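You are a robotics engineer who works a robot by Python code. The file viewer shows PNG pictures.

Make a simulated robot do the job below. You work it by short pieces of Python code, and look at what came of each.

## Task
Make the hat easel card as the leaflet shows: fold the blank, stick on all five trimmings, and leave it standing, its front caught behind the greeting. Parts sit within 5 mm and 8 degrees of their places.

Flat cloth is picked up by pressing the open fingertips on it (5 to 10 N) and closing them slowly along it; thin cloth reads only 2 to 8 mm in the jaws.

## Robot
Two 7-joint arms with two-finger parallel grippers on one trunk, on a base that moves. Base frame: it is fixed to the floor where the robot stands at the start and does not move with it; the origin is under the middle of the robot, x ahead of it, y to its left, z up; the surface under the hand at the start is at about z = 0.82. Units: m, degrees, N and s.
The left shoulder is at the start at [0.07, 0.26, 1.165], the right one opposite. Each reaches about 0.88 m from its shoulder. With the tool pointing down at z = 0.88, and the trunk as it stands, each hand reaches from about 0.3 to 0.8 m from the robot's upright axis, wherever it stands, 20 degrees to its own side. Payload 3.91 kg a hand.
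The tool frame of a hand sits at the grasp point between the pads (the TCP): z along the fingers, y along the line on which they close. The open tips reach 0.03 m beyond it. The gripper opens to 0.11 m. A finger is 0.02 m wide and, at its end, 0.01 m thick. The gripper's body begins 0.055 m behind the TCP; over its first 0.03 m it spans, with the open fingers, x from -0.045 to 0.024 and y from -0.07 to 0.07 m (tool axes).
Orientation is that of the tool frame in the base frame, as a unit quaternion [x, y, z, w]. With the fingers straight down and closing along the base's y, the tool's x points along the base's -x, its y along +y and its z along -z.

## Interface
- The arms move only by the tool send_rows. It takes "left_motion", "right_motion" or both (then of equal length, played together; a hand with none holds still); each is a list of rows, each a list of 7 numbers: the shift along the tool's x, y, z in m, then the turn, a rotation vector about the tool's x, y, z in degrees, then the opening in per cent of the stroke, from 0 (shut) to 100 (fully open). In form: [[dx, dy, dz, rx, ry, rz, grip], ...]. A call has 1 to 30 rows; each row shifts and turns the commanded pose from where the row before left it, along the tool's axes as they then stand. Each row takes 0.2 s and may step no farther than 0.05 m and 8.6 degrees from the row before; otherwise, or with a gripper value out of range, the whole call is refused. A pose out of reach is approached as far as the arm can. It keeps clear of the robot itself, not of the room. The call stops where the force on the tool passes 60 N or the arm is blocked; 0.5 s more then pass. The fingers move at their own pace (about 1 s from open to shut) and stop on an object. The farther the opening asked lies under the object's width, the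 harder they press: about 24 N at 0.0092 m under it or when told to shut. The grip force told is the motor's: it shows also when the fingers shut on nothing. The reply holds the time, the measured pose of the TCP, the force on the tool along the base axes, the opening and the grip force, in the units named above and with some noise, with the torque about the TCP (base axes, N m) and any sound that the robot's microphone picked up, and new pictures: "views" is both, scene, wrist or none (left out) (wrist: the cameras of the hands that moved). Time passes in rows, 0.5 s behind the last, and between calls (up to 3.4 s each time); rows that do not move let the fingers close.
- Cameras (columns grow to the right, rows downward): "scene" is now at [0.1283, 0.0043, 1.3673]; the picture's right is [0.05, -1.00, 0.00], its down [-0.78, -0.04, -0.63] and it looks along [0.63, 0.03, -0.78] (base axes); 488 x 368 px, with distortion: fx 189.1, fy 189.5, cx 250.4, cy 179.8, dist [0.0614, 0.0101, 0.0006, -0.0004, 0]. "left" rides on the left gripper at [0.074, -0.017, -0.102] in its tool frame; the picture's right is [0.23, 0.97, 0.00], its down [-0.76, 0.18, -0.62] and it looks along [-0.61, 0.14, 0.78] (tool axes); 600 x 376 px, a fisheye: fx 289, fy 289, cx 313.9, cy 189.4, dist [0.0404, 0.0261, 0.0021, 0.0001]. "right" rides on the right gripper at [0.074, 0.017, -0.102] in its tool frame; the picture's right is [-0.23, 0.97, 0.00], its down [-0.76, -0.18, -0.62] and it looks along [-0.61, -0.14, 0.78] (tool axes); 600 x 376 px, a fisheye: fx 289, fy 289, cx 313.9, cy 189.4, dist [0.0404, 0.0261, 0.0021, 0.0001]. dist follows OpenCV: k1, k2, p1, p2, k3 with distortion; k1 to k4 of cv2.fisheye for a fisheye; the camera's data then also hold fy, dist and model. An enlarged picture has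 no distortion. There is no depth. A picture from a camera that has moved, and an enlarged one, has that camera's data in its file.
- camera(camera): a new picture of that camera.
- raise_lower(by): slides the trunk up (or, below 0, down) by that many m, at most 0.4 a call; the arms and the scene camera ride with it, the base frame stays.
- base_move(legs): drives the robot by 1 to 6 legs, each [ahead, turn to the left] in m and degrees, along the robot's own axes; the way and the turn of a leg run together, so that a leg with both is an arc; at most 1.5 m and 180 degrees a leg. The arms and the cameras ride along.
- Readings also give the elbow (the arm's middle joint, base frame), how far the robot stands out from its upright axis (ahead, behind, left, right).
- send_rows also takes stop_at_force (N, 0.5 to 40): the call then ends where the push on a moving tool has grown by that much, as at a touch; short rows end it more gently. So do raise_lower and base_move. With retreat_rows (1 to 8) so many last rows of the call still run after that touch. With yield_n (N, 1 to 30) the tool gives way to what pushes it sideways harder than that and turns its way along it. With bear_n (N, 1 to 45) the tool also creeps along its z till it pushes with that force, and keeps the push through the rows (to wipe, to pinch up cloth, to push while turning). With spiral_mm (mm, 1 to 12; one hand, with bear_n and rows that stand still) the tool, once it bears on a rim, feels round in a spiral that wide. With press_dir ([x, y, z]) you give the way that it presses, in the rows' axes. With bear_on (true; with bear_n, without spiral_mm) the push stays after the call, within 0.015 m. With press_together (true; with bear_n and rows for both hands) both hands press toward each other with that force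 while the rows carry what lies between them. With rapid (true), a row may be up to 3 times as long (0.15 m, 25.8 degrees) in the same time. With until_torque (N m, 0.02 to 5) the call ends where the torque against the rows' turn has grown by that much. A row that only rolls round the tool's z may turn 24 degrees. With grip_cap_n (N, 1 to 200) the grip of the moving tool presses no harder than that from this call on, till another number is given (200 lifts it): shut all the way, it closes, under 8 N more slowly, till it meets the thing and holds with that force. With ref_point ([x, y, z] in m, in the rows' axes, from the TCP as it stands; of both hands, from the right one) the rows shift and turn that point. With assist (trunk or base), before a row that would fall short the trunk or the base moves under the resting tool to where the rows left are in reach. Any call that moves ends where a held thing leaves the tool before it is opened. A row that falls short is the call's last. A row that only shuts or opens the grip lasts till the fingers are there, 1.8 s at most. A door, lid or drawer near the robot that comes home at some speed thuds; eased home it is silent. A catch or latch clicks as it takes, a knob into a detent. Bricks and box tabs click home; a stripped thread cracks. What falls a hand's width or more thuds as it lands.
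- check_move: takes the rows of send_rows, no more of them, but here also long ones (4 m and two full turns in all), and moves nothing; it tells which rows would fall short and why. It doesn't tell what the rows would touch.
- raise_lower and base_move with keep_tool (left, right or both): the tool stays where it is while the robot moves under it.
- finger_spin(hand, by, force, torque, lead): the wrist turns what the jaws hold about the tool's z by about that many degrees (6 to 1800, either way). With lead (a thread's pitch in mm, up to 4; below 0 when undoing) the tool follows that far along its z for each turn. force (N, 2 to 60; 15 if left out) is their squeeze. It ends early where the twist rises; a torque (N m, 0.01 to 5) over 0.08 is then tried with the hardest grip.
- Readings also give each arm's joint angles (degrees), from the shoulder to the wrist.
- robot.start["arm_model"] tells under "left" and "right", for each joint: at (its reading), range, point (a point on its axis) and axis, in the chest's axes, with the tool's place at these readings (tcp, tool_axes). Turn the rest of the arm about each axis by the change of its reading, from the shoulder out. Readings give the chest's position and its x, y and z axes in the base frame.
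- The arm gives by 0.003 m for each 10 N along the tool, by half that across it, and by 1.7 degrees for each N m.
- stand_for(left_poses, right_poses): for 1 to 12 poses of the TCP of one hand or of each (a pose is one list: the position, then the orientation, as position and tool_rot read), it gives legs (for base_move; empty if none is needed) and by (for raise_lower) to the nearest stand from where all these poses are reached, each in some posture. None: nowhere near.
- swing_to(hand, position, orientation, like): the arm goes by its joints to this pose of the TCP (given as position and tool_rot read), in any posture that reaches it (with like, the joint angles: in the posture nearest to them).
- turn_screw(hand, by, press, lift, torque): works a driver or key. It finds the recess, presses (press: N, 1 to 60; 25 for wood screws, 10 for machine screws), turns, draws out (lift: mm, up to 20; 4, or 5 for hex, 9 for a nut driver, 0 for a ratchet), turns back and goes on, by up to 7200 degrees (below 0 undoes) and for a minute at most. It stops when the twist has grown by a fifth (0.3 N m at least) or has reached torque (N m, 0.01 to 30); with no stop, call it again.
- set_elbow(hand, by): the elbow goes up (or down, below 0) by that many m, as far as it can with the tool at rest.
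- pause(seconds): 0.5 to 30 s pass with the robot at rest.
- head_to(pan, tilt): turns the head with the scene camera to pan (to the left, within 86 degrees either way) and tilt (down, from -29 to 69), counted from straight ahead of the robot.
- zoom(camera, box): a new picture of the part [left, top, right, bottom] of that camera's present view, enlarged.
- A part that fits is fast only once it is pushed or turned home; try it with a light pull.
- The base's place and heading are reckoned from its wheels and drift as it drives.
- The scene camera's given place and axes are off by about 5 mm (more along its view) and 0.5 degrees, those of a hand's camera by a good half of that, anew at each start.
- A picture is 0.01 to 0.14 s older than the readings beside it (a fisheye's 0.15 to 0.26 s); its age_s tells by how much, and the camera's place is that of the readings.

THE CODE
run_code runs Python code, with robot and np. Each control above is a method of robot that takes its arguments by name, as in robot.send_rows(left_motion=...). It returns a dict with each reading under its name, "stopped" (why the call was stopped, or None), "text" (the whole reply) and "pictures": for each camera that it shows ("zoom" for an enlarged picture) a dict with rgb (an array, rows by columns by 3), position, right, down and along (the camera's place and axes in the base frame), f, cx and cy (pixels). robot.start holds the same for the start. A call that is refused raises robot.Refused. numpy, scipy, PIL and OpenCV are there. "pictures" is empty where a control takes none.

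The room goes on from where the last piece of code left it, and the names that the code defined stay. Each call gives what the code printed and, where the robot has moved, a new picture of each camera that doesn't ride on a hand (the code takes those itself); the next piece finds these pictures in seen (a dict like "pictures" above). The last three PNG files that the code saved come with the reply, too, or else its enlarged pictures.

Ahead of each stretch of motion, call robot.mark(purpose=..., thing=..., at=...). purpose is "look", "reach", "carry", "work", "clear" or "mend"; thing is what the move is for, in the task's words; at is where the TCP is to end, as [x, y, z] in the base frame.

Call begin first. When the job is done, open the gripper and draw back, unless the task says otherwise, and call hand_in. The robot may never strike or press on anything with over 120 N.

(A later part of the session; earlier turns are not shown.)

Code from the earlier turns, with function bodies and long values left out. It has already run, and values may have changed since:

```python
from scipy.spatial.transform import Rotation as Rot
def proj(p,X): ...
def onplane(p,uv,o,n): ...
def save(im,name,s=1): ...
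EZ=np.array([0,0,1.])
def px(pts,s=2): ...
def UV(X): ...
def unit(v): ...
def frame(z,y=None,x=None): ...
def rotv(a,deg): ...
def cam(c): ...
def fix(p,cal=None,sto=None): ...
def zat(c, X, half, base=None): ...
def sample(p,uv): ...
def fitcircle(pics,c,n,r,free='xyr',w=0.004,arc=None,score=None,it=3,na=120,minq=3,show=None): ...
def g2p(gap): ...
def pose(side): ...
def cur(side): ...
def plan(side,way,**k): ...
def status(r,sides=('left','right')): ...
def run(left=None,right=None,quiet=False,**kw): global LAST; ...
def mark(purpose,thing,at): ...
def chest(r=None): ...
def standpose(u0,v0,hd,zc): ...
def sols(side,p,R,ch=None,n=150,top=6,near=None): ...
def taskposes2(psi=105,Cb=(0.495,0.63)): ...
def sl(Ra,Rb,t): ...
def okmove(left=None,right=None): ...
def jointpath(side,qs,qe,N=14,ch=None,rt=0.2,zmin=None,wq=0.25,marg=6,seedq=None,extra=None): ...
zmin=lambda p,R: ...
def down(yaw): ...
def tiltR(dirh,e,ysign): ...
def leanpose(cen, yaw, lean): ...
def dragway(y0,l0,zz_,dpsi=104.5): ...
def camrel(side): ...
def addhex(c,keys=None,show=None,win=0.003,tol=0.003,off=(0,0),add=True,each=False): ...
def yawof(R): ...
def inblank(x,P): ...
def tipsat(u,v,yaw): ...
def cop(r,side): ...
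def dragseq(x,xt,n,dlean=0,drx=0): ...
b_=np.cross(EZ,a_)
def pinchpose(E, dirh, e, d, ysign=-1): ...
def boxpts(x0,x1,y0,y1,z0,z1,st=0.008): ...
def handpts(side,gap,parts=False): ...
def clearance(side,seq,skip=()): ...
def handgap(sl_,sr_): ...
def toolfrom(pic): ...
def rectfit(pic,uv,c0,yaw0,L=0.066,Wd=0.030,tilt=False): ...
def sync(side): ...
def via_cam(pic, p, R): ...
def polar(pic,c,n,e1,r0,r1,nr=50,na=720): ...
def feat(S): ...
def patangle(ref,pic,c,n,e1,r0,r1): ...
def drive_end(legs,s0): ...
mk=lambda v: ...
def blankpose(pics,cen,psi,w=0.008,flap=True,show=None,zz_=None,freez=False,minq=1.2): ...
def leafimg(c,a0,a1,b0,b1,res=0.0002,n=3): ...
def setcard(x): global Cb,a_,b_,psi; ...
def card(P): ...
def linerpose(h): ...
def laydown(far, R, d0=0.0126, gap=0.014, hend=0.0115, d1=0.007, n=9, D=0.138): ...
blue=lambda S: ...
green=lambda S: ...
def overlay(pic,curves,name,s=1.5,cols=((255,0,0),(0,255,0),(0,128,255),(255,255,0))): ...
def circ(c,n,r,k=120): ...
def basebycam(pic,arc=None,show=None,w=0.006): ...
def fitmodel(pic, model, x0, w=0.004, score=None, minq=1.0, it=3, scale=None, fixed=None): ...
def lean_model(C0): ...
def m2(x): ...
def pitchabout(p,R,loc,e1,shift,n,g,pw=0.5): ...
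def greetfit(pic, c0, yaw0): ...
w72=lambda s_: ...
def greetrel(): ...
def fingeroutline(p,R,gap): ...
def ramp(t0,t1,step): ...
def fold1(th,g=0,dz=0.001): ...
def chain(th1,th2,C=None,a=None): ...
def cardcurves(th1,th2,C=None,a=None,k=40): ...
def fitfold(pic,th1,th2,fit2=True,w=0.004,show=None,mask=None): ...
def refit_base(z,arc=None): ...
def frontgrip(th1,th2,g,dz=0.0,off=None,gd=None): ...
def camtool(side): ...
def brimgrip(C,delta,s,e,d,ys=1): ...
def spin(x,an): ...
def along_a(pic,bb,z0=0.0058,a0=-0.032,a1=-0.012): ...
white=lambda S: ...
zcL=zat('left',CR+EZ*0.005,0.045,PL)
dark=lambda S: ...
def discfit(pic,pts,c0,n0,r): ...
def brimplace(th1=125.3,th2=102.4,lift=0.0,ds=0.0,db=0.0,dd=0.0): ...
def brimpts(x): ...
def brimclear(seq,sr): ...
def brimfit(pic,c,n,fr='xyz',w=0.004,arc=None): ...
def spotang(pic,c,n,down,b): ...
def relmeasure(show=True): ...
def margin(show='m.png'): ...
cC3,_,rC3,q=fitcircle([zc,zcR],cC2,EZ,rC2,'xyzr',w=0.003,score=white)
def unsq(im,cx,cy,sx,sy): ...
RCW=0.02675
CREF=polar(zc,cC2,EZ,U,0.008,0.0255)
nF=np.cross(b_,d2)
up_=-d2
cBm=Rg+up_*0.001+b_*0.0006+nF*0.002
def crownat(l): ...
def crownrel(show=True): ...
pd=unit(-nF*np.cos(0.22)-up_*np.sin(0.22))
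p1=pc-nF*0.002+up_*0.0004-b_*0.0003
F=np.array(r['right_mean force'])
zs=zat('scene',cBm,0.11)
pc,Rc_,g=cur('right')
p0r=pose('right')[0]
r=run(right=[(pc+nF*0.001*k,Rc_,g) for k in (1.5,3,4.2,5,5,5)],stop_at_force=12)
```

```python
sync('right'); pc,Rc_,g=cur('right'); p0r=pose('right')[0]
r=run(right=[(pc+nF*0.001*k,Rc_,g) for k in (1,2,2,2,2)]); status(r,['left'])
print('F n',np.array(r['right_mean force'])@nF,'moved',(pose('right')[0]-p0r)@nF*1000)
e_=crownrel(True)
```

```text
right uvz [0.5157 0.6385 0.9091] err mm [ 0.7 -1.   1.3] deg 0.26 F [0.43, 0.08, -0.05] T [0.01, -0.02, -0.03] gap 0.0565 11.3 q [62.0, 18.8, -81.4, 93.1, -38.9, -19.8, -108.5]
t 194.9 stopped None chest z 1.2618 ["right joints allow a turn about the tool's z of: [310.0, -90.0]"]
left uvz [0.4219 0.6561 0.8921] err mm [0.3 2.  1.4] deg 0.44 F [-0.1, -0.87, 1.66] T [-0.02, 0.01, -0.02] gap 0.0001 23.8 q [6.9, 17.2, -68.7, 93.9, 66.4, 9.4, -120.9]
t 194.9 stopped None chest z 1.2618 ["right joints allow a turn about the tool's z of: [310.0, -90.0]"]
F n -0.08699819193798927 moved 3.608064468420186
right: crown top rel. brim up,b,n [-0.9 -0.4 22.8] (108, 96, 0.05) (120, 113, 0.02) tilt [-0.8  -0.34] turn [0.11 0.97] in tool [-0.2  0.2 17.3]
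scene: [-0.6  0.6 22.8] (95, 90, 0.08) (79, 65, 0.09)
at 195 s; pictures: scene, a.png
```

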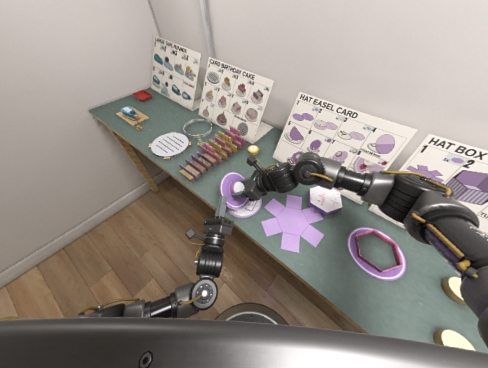

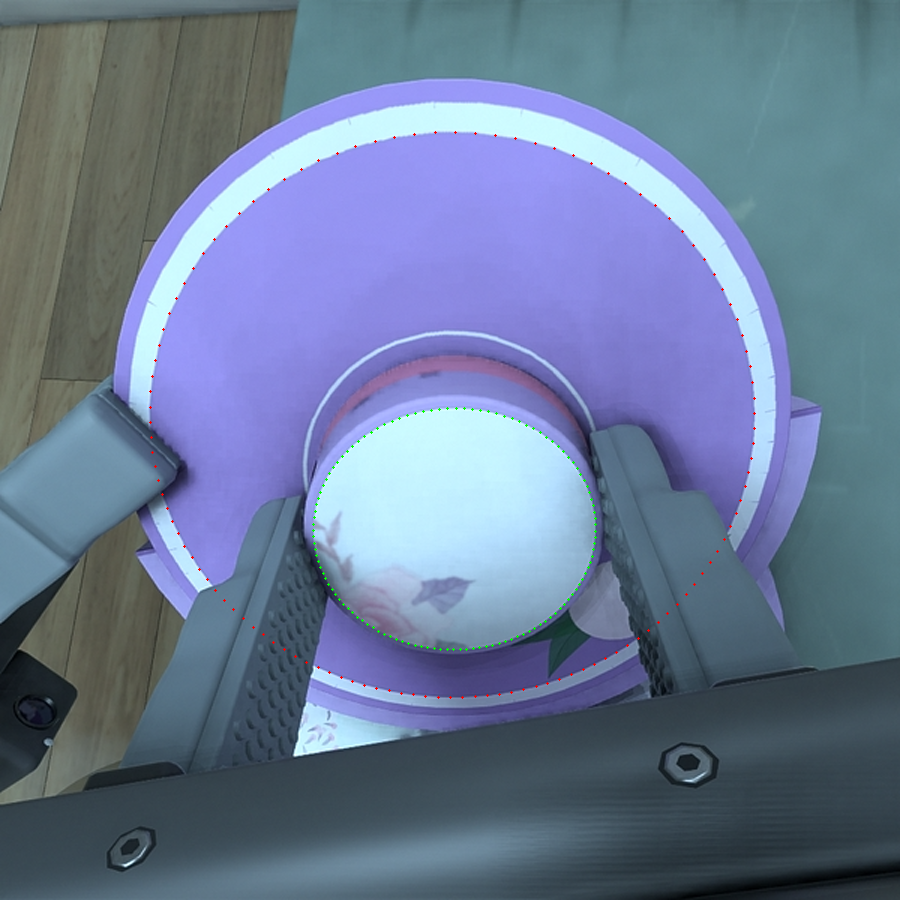

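```python
sync('right'); pc,Rc_,g=cur('right'); pd=unit(-nF*np.cos(0.15)-up_*np.sin(0.15)); p1=pc-nF*0.0025+up_*0.0008
mark('mend','crown: press on',pc-nF*0.005)
r=run(right=[(p1,Rc_,g)]*30,bear_n=9,press_dir=[float(t_) for t_ in Rc_.T@pd]); status(r,['left'])
F=np.array(r['right_mean force']); print('F n',F@nF,'up',F@up_,'now',np.array(r['right_force'])@nF)
print([l for l in r['text'].split('\n') if 'sound' in l.lower() or 'click' in l.lower()])
e_=crownrel(True); zs=zat('scene',cBm,0.11); save(zs['rgb'],'b.png',2)
```

```text
right uvz [0.5138 0.6439 0.9051] err mm [-0.5  3.3 -2.9] deg 0.34 F [-0.09, -4.67, 7.1] T [0.04, 0.0, 0.12] gap 0.0564 11.3 q [61.8, 18.2, -81.6, 91.9, -38.3, -19.4, -109.3]
t 201.2 stopped None chest z 1.2618 ["right joints allow a turn about the tool's z of: [320.0, -100.0]"]
left uvz [0.4211 0.6565 0.8914] err mm [-0.4  2.6  0.7] deg 0.32 F [0.31, 3.48, -0.84] T [0.06, -0.09, 0.17] gap 0.0001 23.5 q [6.8, 17.1, -68.6, 93.7, 66.7, 9.4, -121.1]
t 201.2 stopped None chest z 1.2618 ["right joints allow a turn about the tool's z of: [320.0, -100.0]"]
F n 8.230672375407122 up 2.1100444631751554 now 8.387324917402571
[]
right: crown top rel. brim up,b,n [-2.5 -0.4 19.2] (104, 72, 0.19) (120, 113, 0.02) tilt [-5.58  1.04] turn [0.32 0.96] in tool [-0.3  0.3 16.8]
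scene: [-1.6 -1.7 19.3] (93, 88, 0.19) (77, 62, 0.13)
at 201 s; pictures: scene, a.png, b.png
```

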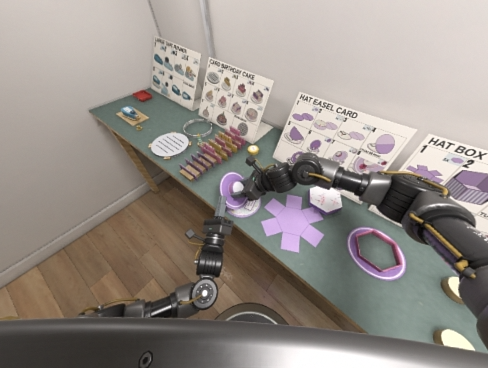

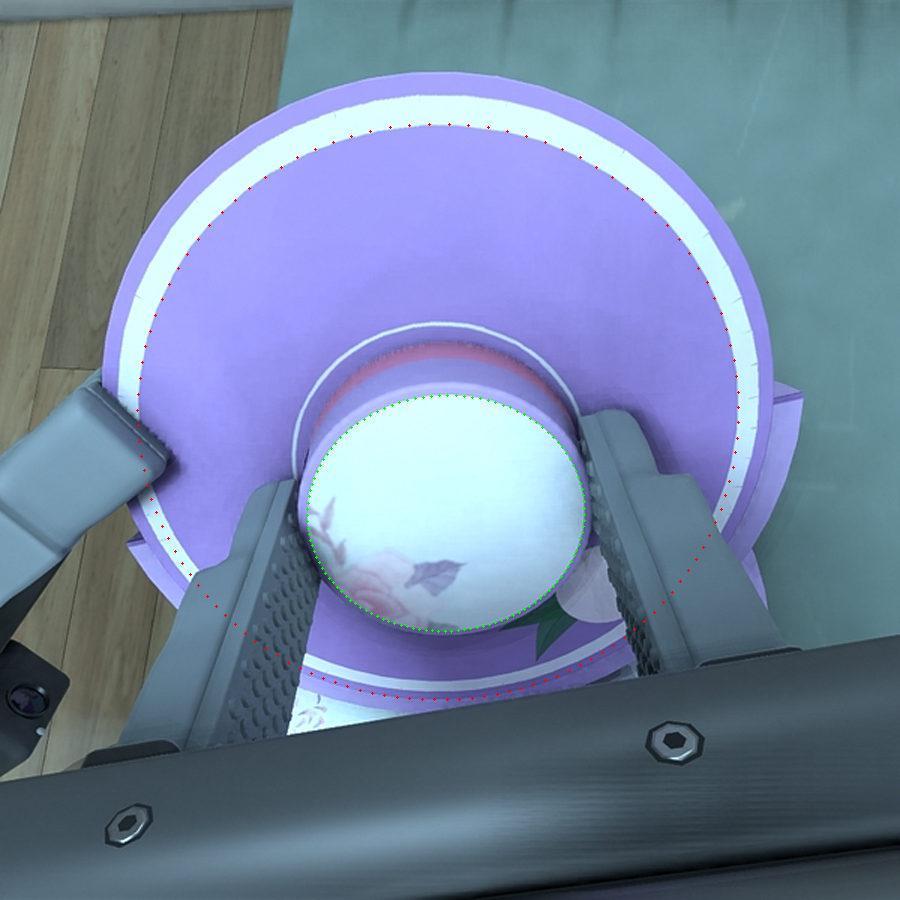

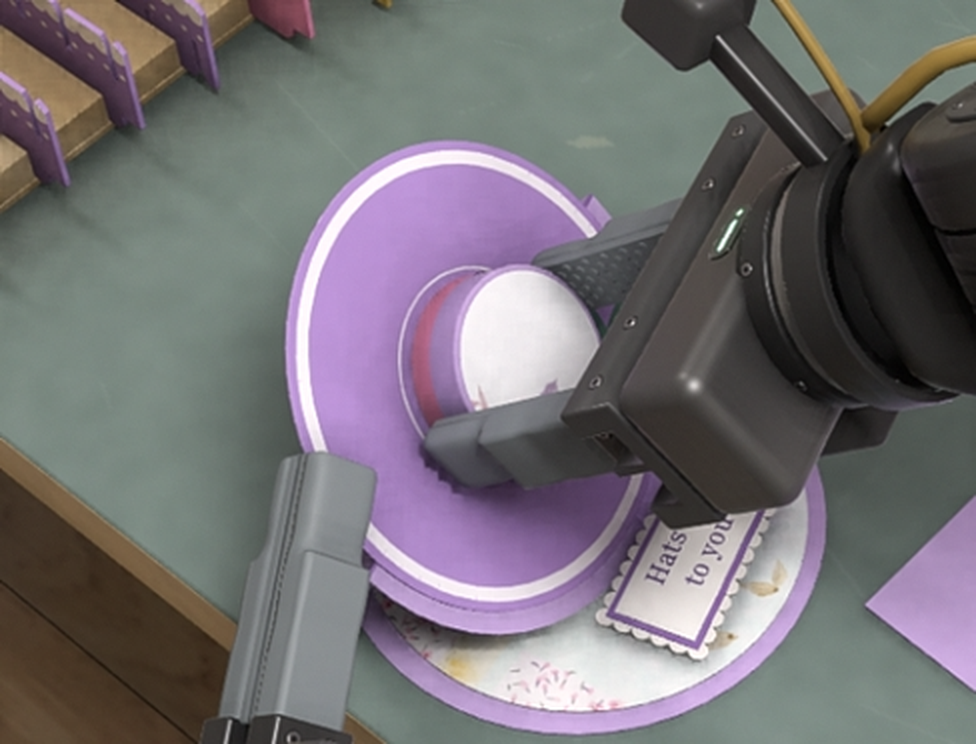

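```python
cBm=cBm-nF*0.003+up_*0.001; e0=crownrel(False)
sync('right'); pc,Rc_,g=cur('right'); p0r=pose('right')[0]
mark('work','crown: try the bond',pc+nF*0.005)
r=run(right=[(pc+nF*0.001*k,Rc_,g) for k in (2,4,6,7.5,8.5,8.5,8.5,8.5)]); status(r,['left'])
print('F n',np.array(r['right_mean force'])@nF,'moved',(pose('right')[0]-p0r)@nF*1000)
cBm=cBm+nF*0.002; e_=crownrel(True)
```

```text
right: crown top rel. brim up,b,n [-0.8 -0.8 21.2] (109, 100, 0.05) (120, 113, 0.02) tilt [-0.7  -0.13] turn [0.42 0.95] in tool [-0.3  0.3 16.8]
scene: [-0.8 -0.3 21.2] (93, 88, 0.19) (79, 65, 0.14)
right uvz [0.5163 0.6378 0.9073] err mm [ 0.8 -0.2 -3.5] deg 0.36 F [0.08, 0.01, -0.06] T [-0.01, 0.04, -0.01] gap 0.0564 12.2 q [62.0, 19.0, -81.4, 93.3, -39.0, -19.8, -108.5]
t 202.9 stopped None chest z 1.2618 ["right joints allow a turn about the tool's z of: [310.0, -90.0]"]
left uvz [0.4216 0.6547 0.8916] err mm [-0.3  0.7  0.9] deg 0.28 F [-0.42, -0.22, 1.32] T [0.04, -0.03, -0.01] gap 0.0001 24.1 q [6.9, 17.2, -68.7, 93.9, 66.4, 9.4, -120.9]
t 202.9 stopped None chest z 1.2618 ["right joints allow a turn about the tool's z of: [310.0, -90.0]"]
F n -0.046694330966571086 moved 6.299593360985659
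right: crown top rel. brim up,b,n [-1.7 -0.4 24.6] (109, 100, 0.05) (120, 113, 0.02) tilt [-1.14 -0.84] turn [0.15 0.95] in tool [-0.3  0.4 16.8]
scene: [-1.6  0.2 24.6] (95, 91, 0.06) (77, 58, 0.13)
at 203 s; pictures: scene, a.png
```

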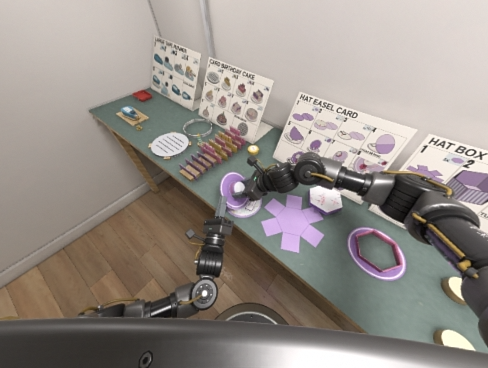

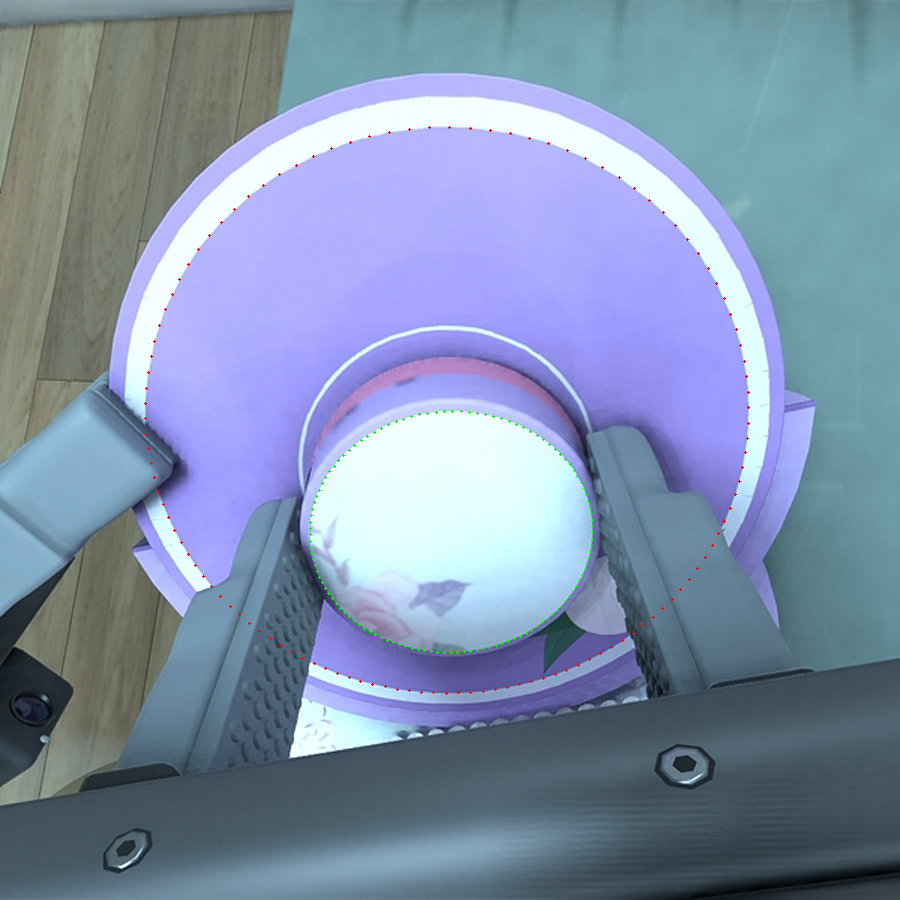

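```python
PR=cam('right'); a,b=toolfrom(PR); zc=zat('right',a+b@[0.026,0,0.033],0.016,PR); save(zc['rgb'],'a.png',1.5)
zs=zat('scene',cBm+up_*0.02+b_*0.015+nF*0.008,0.03); save(zs['rgb'],'b.png',2)
# height from the side picture taken on the stub
f=fix(zcL); save(zcL['rgb'],'c.png',2)
ct,_,_,q=fitcircle([zcL],cC3,EZ,RCW,'xy',w=0.008,score=white,it=4); print(UV(ct),q)
v=unit((f['position']-ct)*[1,1,0]); w_=np.cross(EZ,v)
for an in (-60,-40,-20):
    N=np.cos(np.radians(an))*v+np.sin(np.radians(an))*w_; hh=np.linspace(0.002,-0.026,57); S=sample(zcL,proj(f,ct+N*0.0286+hh[:,None]*EZ))
    g=np.linalg.norm(np.diff(S,axis=0),axis=1); print(an,[(round(float(hh[i]*1000-0.25),1),int(g[i])) for i in np.where(g>12)[0]])
```

```text
[ 0.6947 -0.1632  0.8688] (62, 39, 0.2)
-60 [(1.8, 16), (0.3, 23), (-0.2, 58), (-0.7, 72), (-11.2, 23), (-18.7, 12), (-19.2, 21), (-19.7, 46), (-20.2, 19)]
-40 [(1.2, 45), (0.8, 30), (-0.2, 52), (-0.7, 80), (-1.2, 25), (-11.2, 24), (-19.2, 22), (-19.7, 44), (-20.2, 18)]
-20 [(0.8, 62), (-0.2, 45), (-0.7, 78), (-1.2, 39), (-11.2, 25), (-19.2, 21), (-19.7, 53), (-20.2, 30), (-21.8, 13), (-22.2, 12)]
at 203 s; pictures: a.png, b.png, c.png
```

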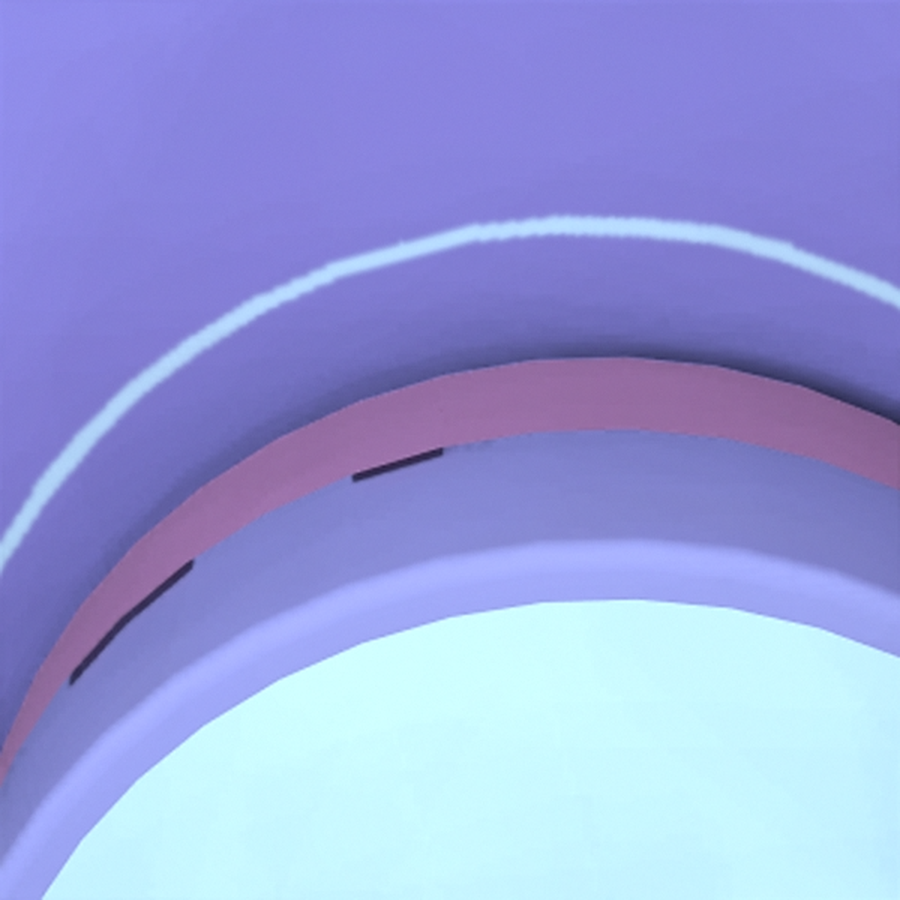

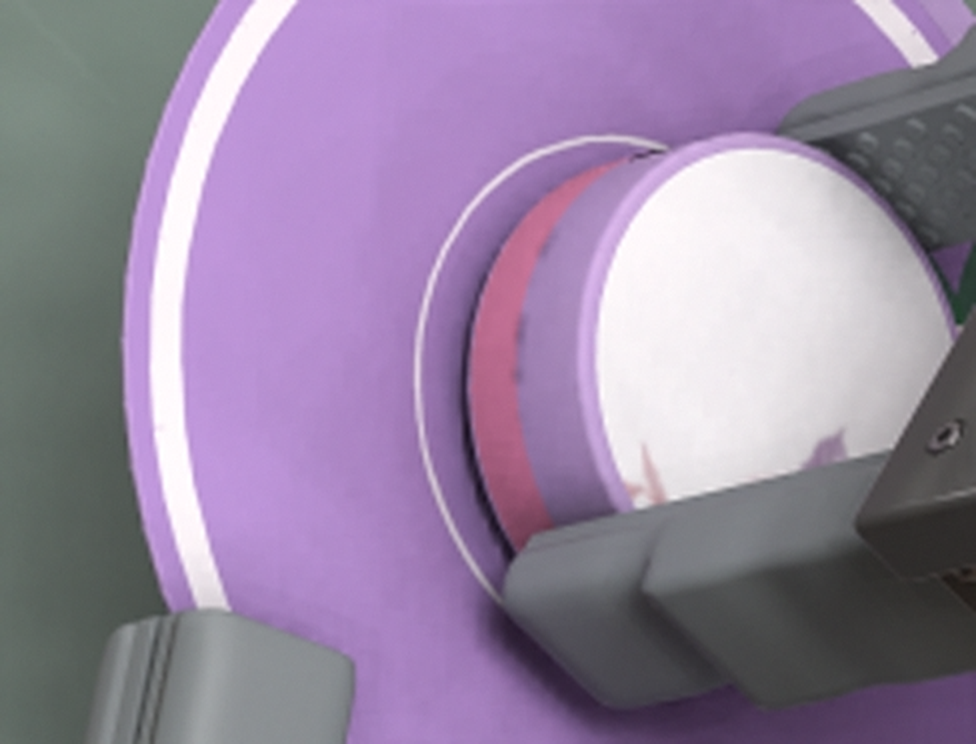

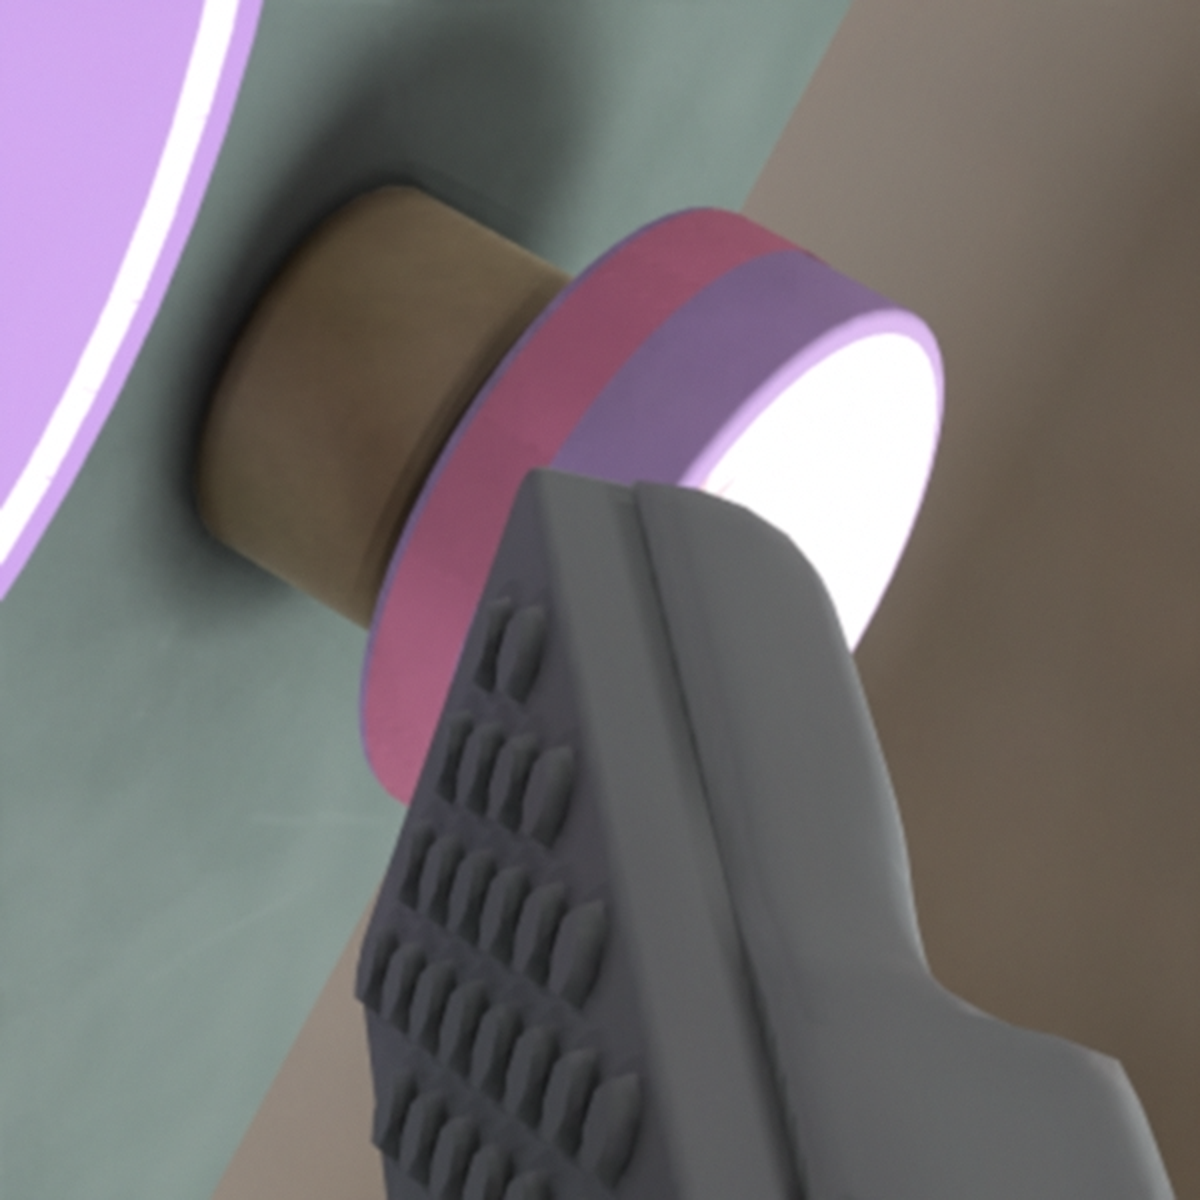

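```python
sync('right'); pc,Rc_,g=cur('right'); CB=np.array([0,0.0003,0.0377])
Rn=Rot.from_rotvec(np.cross(e_[4],e_[3])*0.6).as_matrix()@Rc_; piv=pc+Rc_@CB-nF*0.0035+up_*0.0013
seq=[]
for k in range(26):
    amp=2.0*min(1,(k+1)/3,max(0,(23-k)/3)); an=np.radians(max(0,k-7)*27); S=rotv(up_*np.cos(an)+b_*np.sin(an),amp)@Rn; seq.append((piv-S@CB,S,g))
mark('mend','crown: press on',pc-nF*0.006)
r=run(right=seq,bear_n=6); status(r,['left'])
print('now',np.array(r['right_force'])@nF)
cBm=cBm-nF*0.0015; e0=crownrel(True)
```

```text
right uvz [0.5145 0.6439 0.9046] err mm [ 0.2  2.5 -1.6] deg 0.33 F [-0.57, -3.47, 3.95] T [0.0, 0.06, 0.08] gap 0.0564 11.5 q [62.4, 17.6, -81.9, 91.7, -39.3, -20.1, -108.2]
t 208.3 stopped None chest z 1.2619 ["right joints allow a turn about the tool's z of: [320.0, -100.0]"]
left uvz [0.4215 0.6556 0.8924] err mm [-0.2  1.6  1.7] deg 0.32 F [-0.21, 3.1, -0.63] T [0.06, -0.05, 0.22] gap 0.0001 23.9 q [6.8, 17.0, -68.5, 93.7, 66.7, 9.5, -121.1]
t 208.3 stopped None chest z 1.2619 ["right joints allow a turn about the tool's z of: [320.0, -100.0]"]
now 3.631303254106824
right: crown top rel. brim up,b,n [-0.2  0.1 20.7] (110, 96, 0.06) (120, 114, 0.02) tilt [-0.    0.45] turn [0.61 0.93] in tool [-0.1  0.4 15. ]
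scene: [-0.3  0.2 20.7] (92, 83, 0.21) (72, 60, 0.07)
at 208 s; pictures: scene, a.png
```

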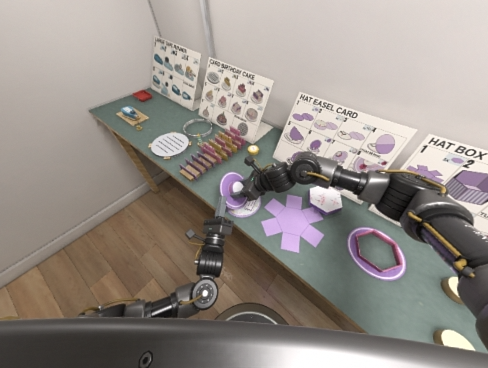

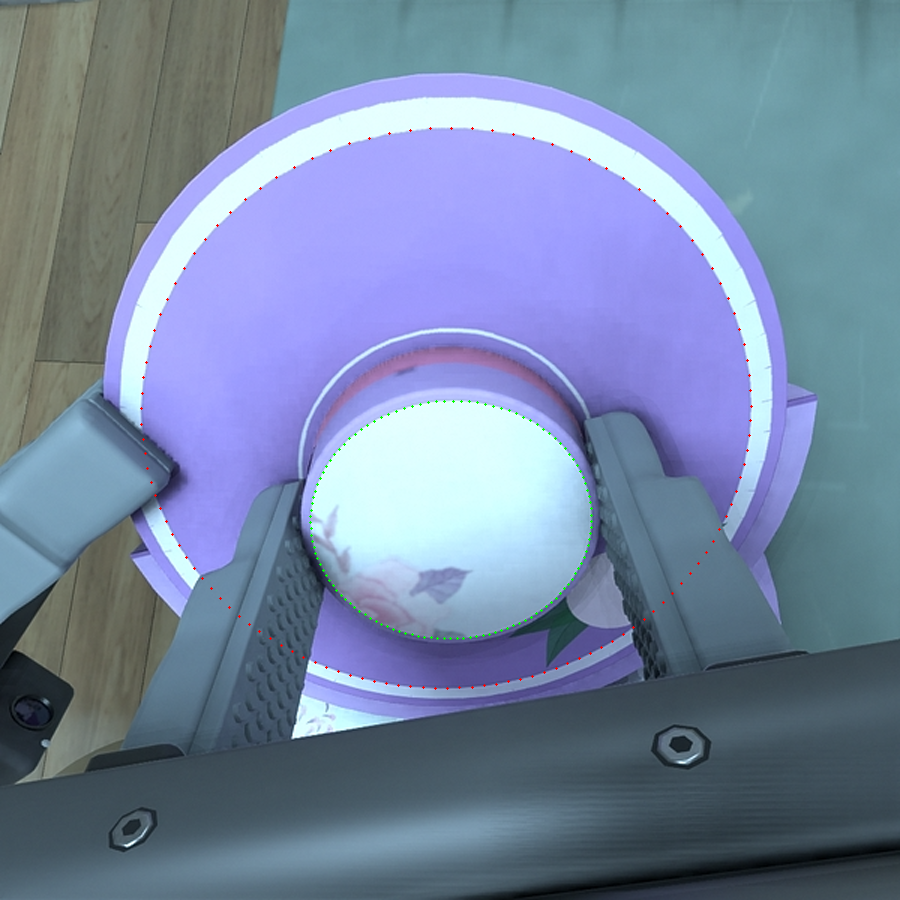

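```python
CT=np.array([0,0.0004,0.015]); sync('right'); pc,Rc_,g=cur('right')
mark('mend','crown: try the bond',pc+nF*0.003)
r=run(right=[(pc+nF*0.001*k,Rc_,g) for k in (1.5,3,3.8,3.8,3.8,3.8)]); status(r,['left'])
print('F n',np.array(r['right_mean force'])@nF); cBm=cBm+nF*0.001; e1=crownrel(False)
```

```text
right uvz [0.5135 0.6439 0.9053] err mm [-1.1  3.1 -1.9] deg 0.28 F [0.07, -1.28, -0.85] T [-0.07, 0.0, 0.0] gap 0.0564 11.3 q [62.5, 17.6, -81.9, 92.0, -39.6, -20.5, -107.8]
t 209.6 stopped None chest z 1.2618 ["right joints allow a turn about the tool's z of: [310.0, -100.0]"]
left uvz [0.422  0.6553 0.8927] err mm [0.2 1.2 2. ] deg 0.28 F [-0.25, 1.69, 1.0] T [0.07, -0.08, 0.14] gap 0.0001 24.3 q [6.9, 17.1, -68.6, 93.8, 66.6, 9.5, -121.0]
t 209.6 stopped None chest z 1.2618 ["right joints allow a turn about the tool's z of: [310.0, -100.0]"]
F n 0.37545532301018403
right: crown top rel. brim up,b,n [-0.2  0.  21.2] (109, 97, 0.05) (120, 113, 0.02) tilt [-0.07  0.31] turn [0.6  0.95] in tool [-0.2  0.3 15. ]
scene: [-0.   0.5 21.2] (91, 90, 0.12) (72, 62, 0.09)
at 210 s; pictures: scene, 845_zoom.png, 846_zoom.png, 848_zoom.png
```

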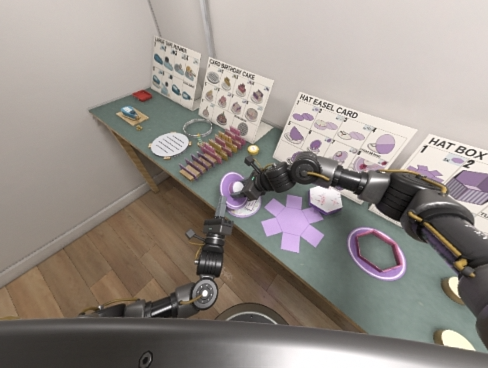

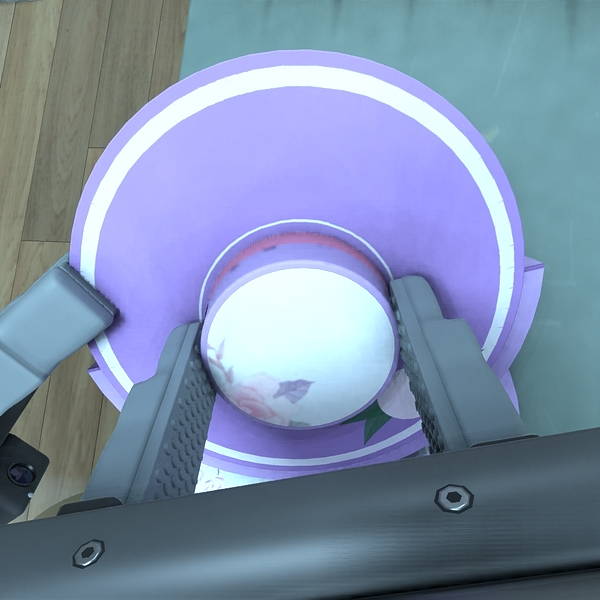

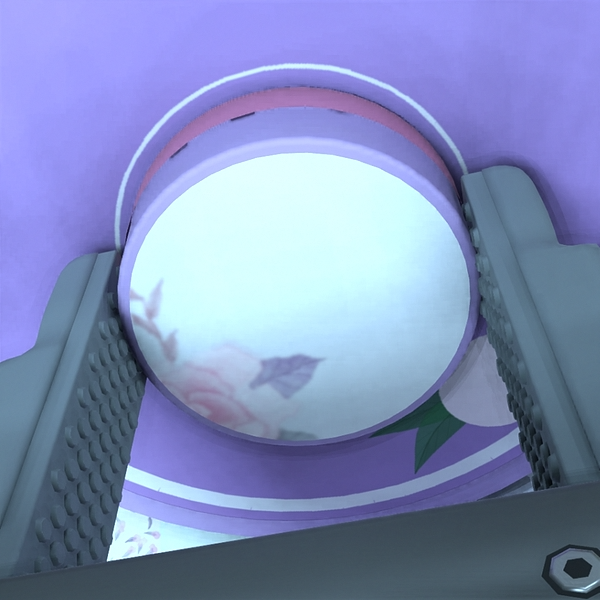

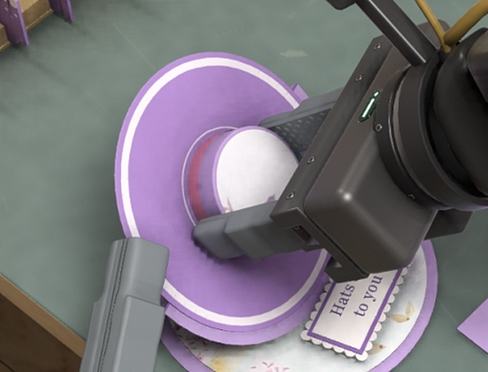

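```python
pc,Rc_,g=cur('right'); go=g2p(0.068)
seq=[(pc-up_*0.0007,Rc_,go)]*3+[(pc-up_*0.0007+nF*h,Rc_,go) for h in (0.005,0.015,0.028,0.036)]
mark('clear','crown',seq[-1][0])
r=run(right=seq); status(r,['left'])
CT=np.array([0,0.0004,0.015+0.034]); e1=crownrel(True); zs=zat('scene',cBm,0.11); save(zs['rgb'],'b.png',2)
```

```text
right uvz [0.5213 0.6168 0.929 ] err mm [-0.7  2.  -1.9] deg 0.23 F [0.1, -0.9, -0.1] T [-0.01, -0.03, -0.02] gap 0.0674 0.0 q [63.9, 22.1, -80.6, 98.8, -42.2, -20.9, -104.4]
t 211.6 stopped None chest z 1.2618 ["right joints allow a turn about the tool's z of: [300.0, -90.0]"]
left uvz [0.4219 0.6551 0.8912] err mm [0.1 1.  0.5] deg 0.28 F [-0.6, 0.0, 1.3] T [0.0, -0.03, 0.03] gap 0.0001 24.7 q [6.9, 17.2, -68.7, 93.9, 66.4, 9.4, -120.9]
t 211.6 stopped None chest z 1.2618 ["right joints allow a turn about the tool's z of: [300.0, -90.0]"]
right: crown top rel. brim up,b,n [11.7 -2.7 27.3] (96, 82, 0.05) (95, 94, 0.02) tilt [-0.11 -0.08] turn [117.05   0.08] in tool [13.6  2.5 39.4]
scene: [11.9  0.1 27.3] (94, 90, 0.09) (23, 10, 0.57)
at 212 s; pictures: scene, a.png, b.png
```

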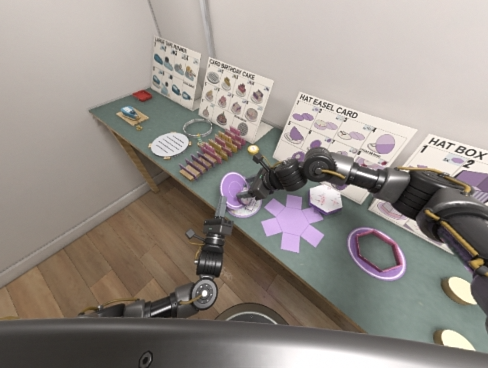

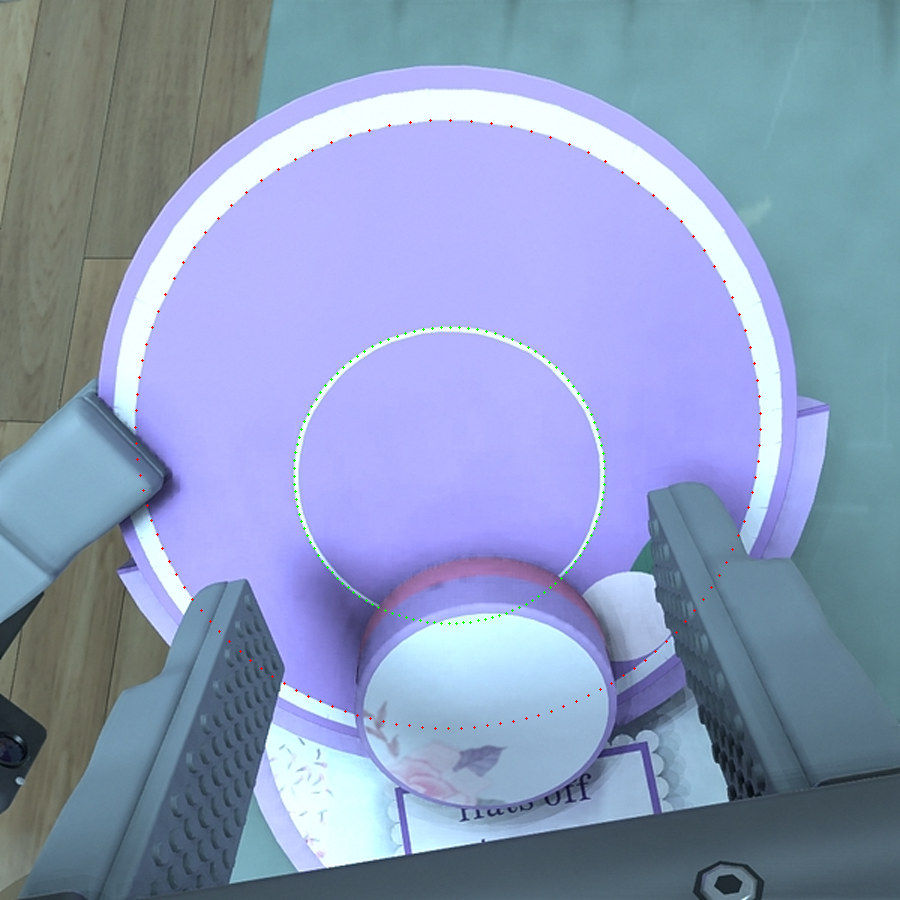

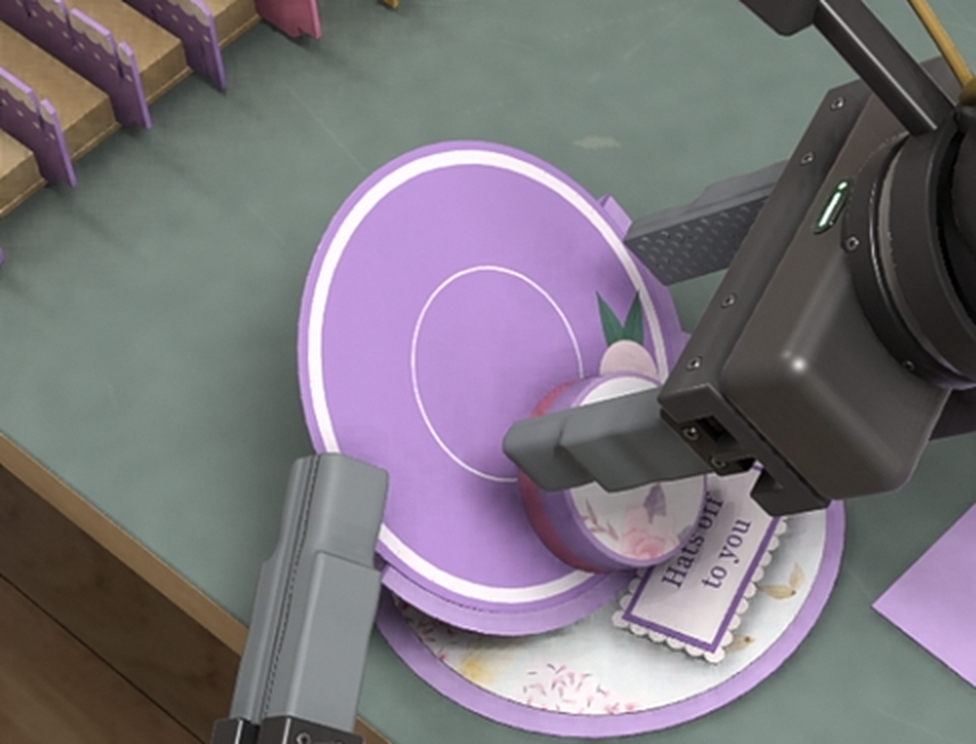

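```python
print(r['text'][-700:])
PR=cam('right'); a,b=toolfrom(PR); zb_=zat('right',cBm,0.085,PR); cM,nM,q=brimfit(zb_,cBm,nF,'xyzab',w=0.005); print(card(cM),q)
g0=onplane(fix(zb_),px([486,710],1.5),cM+nM*0.021,nM); zc=zat('right',g0,0.04,PR)
ct,nt,_,q2=fitcircle([zc],g0,nM,RCW,'xyzab',w=0.004,score=white,it=4,show='a.png'); d=ct-cM
print('crown rel. brim',np.round([d@up_*1e3,d@b_*1e3,d@nM*1e3],1),q2,'tilt',np.degrees([(nt-nM)@up_,(nt-nM)@b_]).round(1),'turn',patangle(CREF,zc,ct,nt,up_,0.008,0.0255),'in tool',((ct-a)@b*1000).round(1))
zs=zat('scene',g0,0.05); save(zs['rgb'],'b.png',2); save(cam('left')['rgb'],'c.png',2)
```

```text
120.9]
left_elbow: [0.16, 0.6048, 0.8958]
right_position: [0.6583, 0.4678, 0.929]
right_tool_rot: [0.645, 0.653, 0.282, -0.279]
right_force: [0.1, -0.9, -0.1]
right_torque: [-0.01, -0.03, -0.02]
right_finger_gap: 0.0674
right_gripper_force: 0.0
right_joint angles: [63.9, 22.1, -80.6, 98.8, -42.2, -20.9, -104.4]
right_elbow: [0.6788, 0.0413, 1.107]
right joints allow a turn about the tool's z of: [300.0, -90.0]
trunk travel left (down, up): [-0.771, 0.169]
robot x, y, heading: [0.1722, 0.2385, 21.5]
stands out: [0.586, 0.284, 0.417, 0.441]
chest position: [0.1743, 0.2392, 1.2618]
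chest axes: [[0.9297, 0.3683, 0.0001], [-0.3683, 0.9297, 0.0002], [0.0, -0.0002, 1.0]]
head pan, tilt: [3.1, 51.1]
[27.9  0.8 65.1] (95, 83, 0.05)
crown rel. brim [-43.7   2.3  21.1] (120, 109, 0.02) tilt [-0.3 -0.1] turn (np.float64(5.538025815039873), np.float32(0.9616681)) in tool [-41.7  -2.3  46.4]
at 212 s; pictures: a.png, b.png, c.png
```

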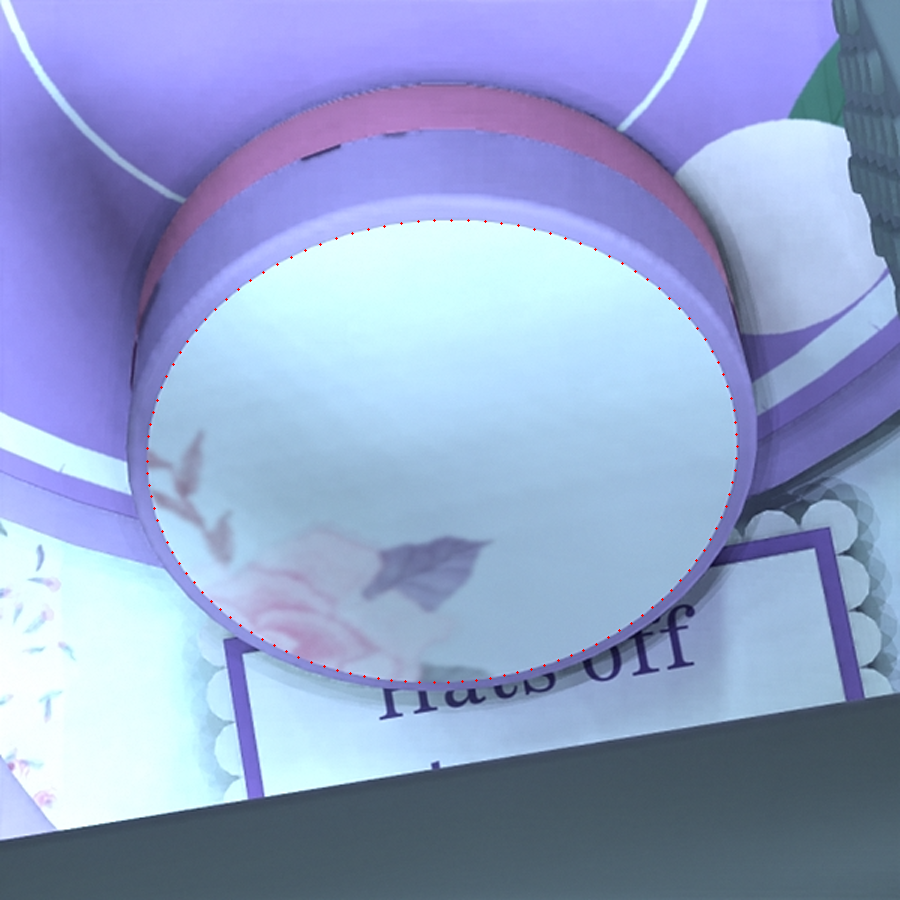

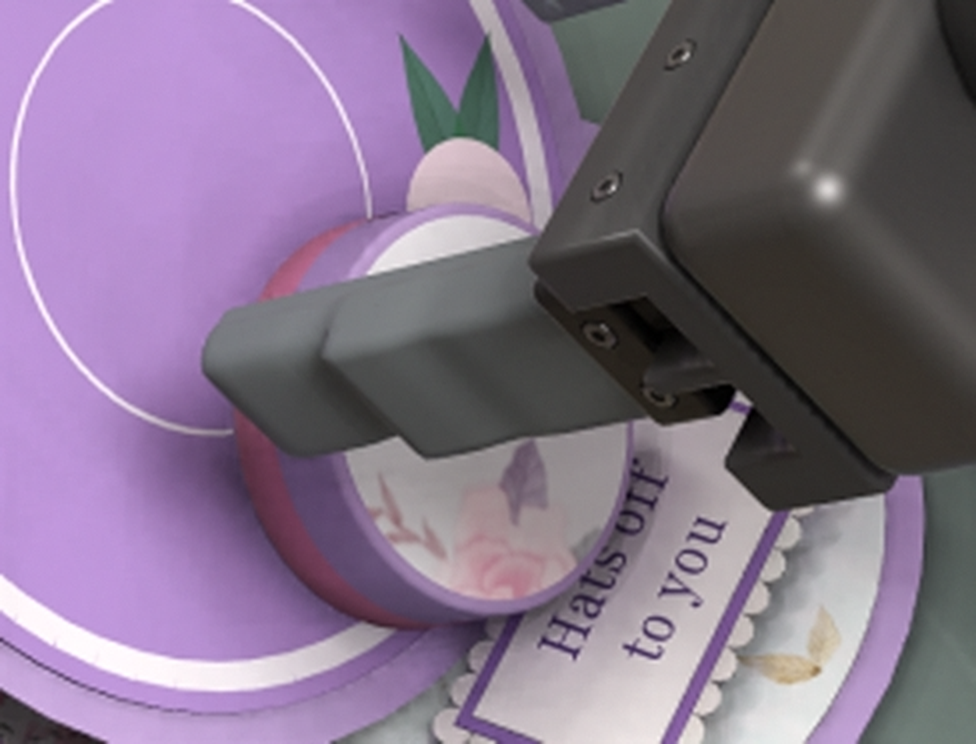

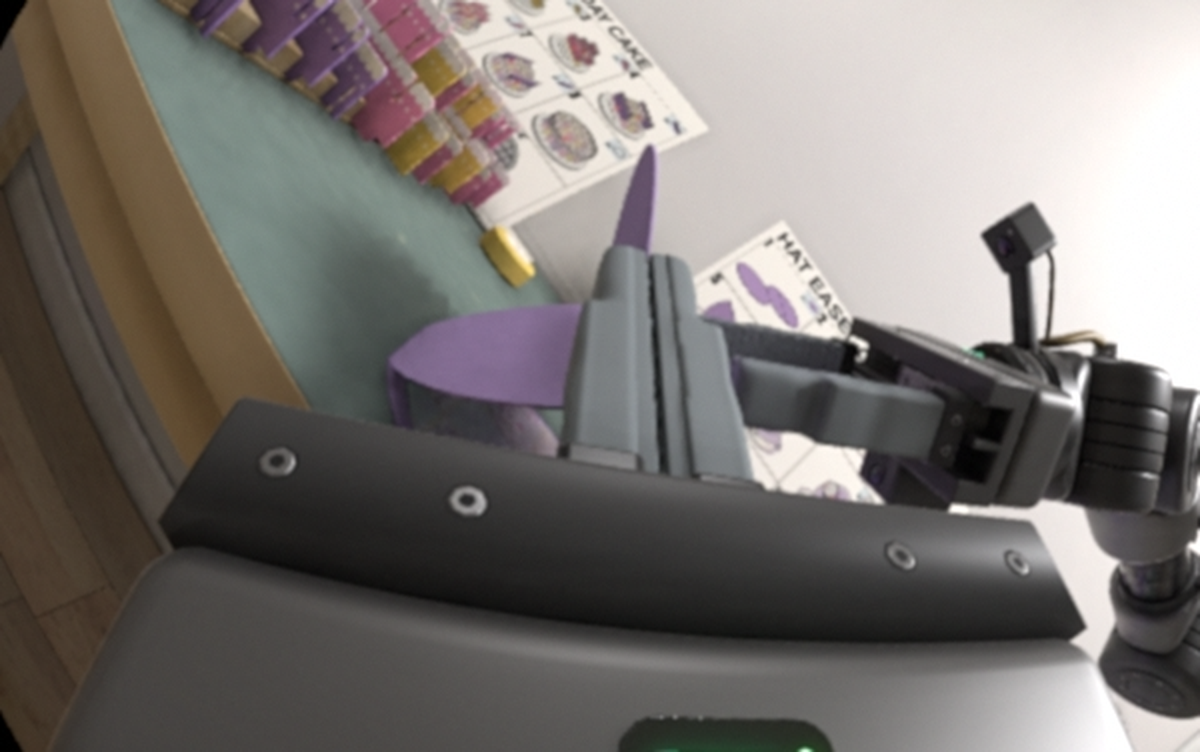

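```python
pc,Rc_,g=cur('right'); Rw=rotv(nM,5.5)@frame(-nM,x=up_); pw=ct-Rw@np.array([0,0,0.0168]); pT=pc+(pw-a); RT=Rw@b.T@Rc_; go=g2p(0.072)
sr=plan('right',[(pT+nF*0.022+up_*0.004,RT,go),(pT,RT,go)],vmax=0.014); print(len(sr),okmove(right=sr)[0],min(card(p+handpts('right',0.072)@R.T)[:,2].min() for p,R,g in sr),handgap([cur('left')],sr))
mark('mend','crown',pT)
r=run(right=sr,stop_at_force=4)
PR=cam('right'); a,b=toolfrom(PR); zc=zat('right',a+b@[0,0,0.017],0.045,PR); ct,nt,_,q2=fitcircle([zc],a+b@[0,0,0.017],-b[:,2],RCW,'xyzab',w=0.004,score=white,it=4,show='a.png'); CT=(ct-a)@b; print((CT*1000).round(1),q2,patangle(CREF,zc,ct,nt,b[:,0],0.008,0.0255))
```

```text
7 True 28.6 37
right uvz [0.5194 0.6083 0.8786] err mm [-2.8  1.5 -1.4] deg 0.38 F [-0.1, -0.2, 0.3] T [0.02, -0.02, -0.01] gap 0.0713 0.1 q [58.8, 23.0, -83.4, 95.4, -34.5, -19.8, -117.7]
t 214.6 stopped None chest z 1.2618 ["right joints allow a turn about the tool's z of: [320.0, -80.0]"]
[ 1.4  0.2 20.3] (120, 86, 0.12) (np.float64(4.25564481317997), np.float32(0.4825434))
at 215 s; pictures: scene, a.png
```

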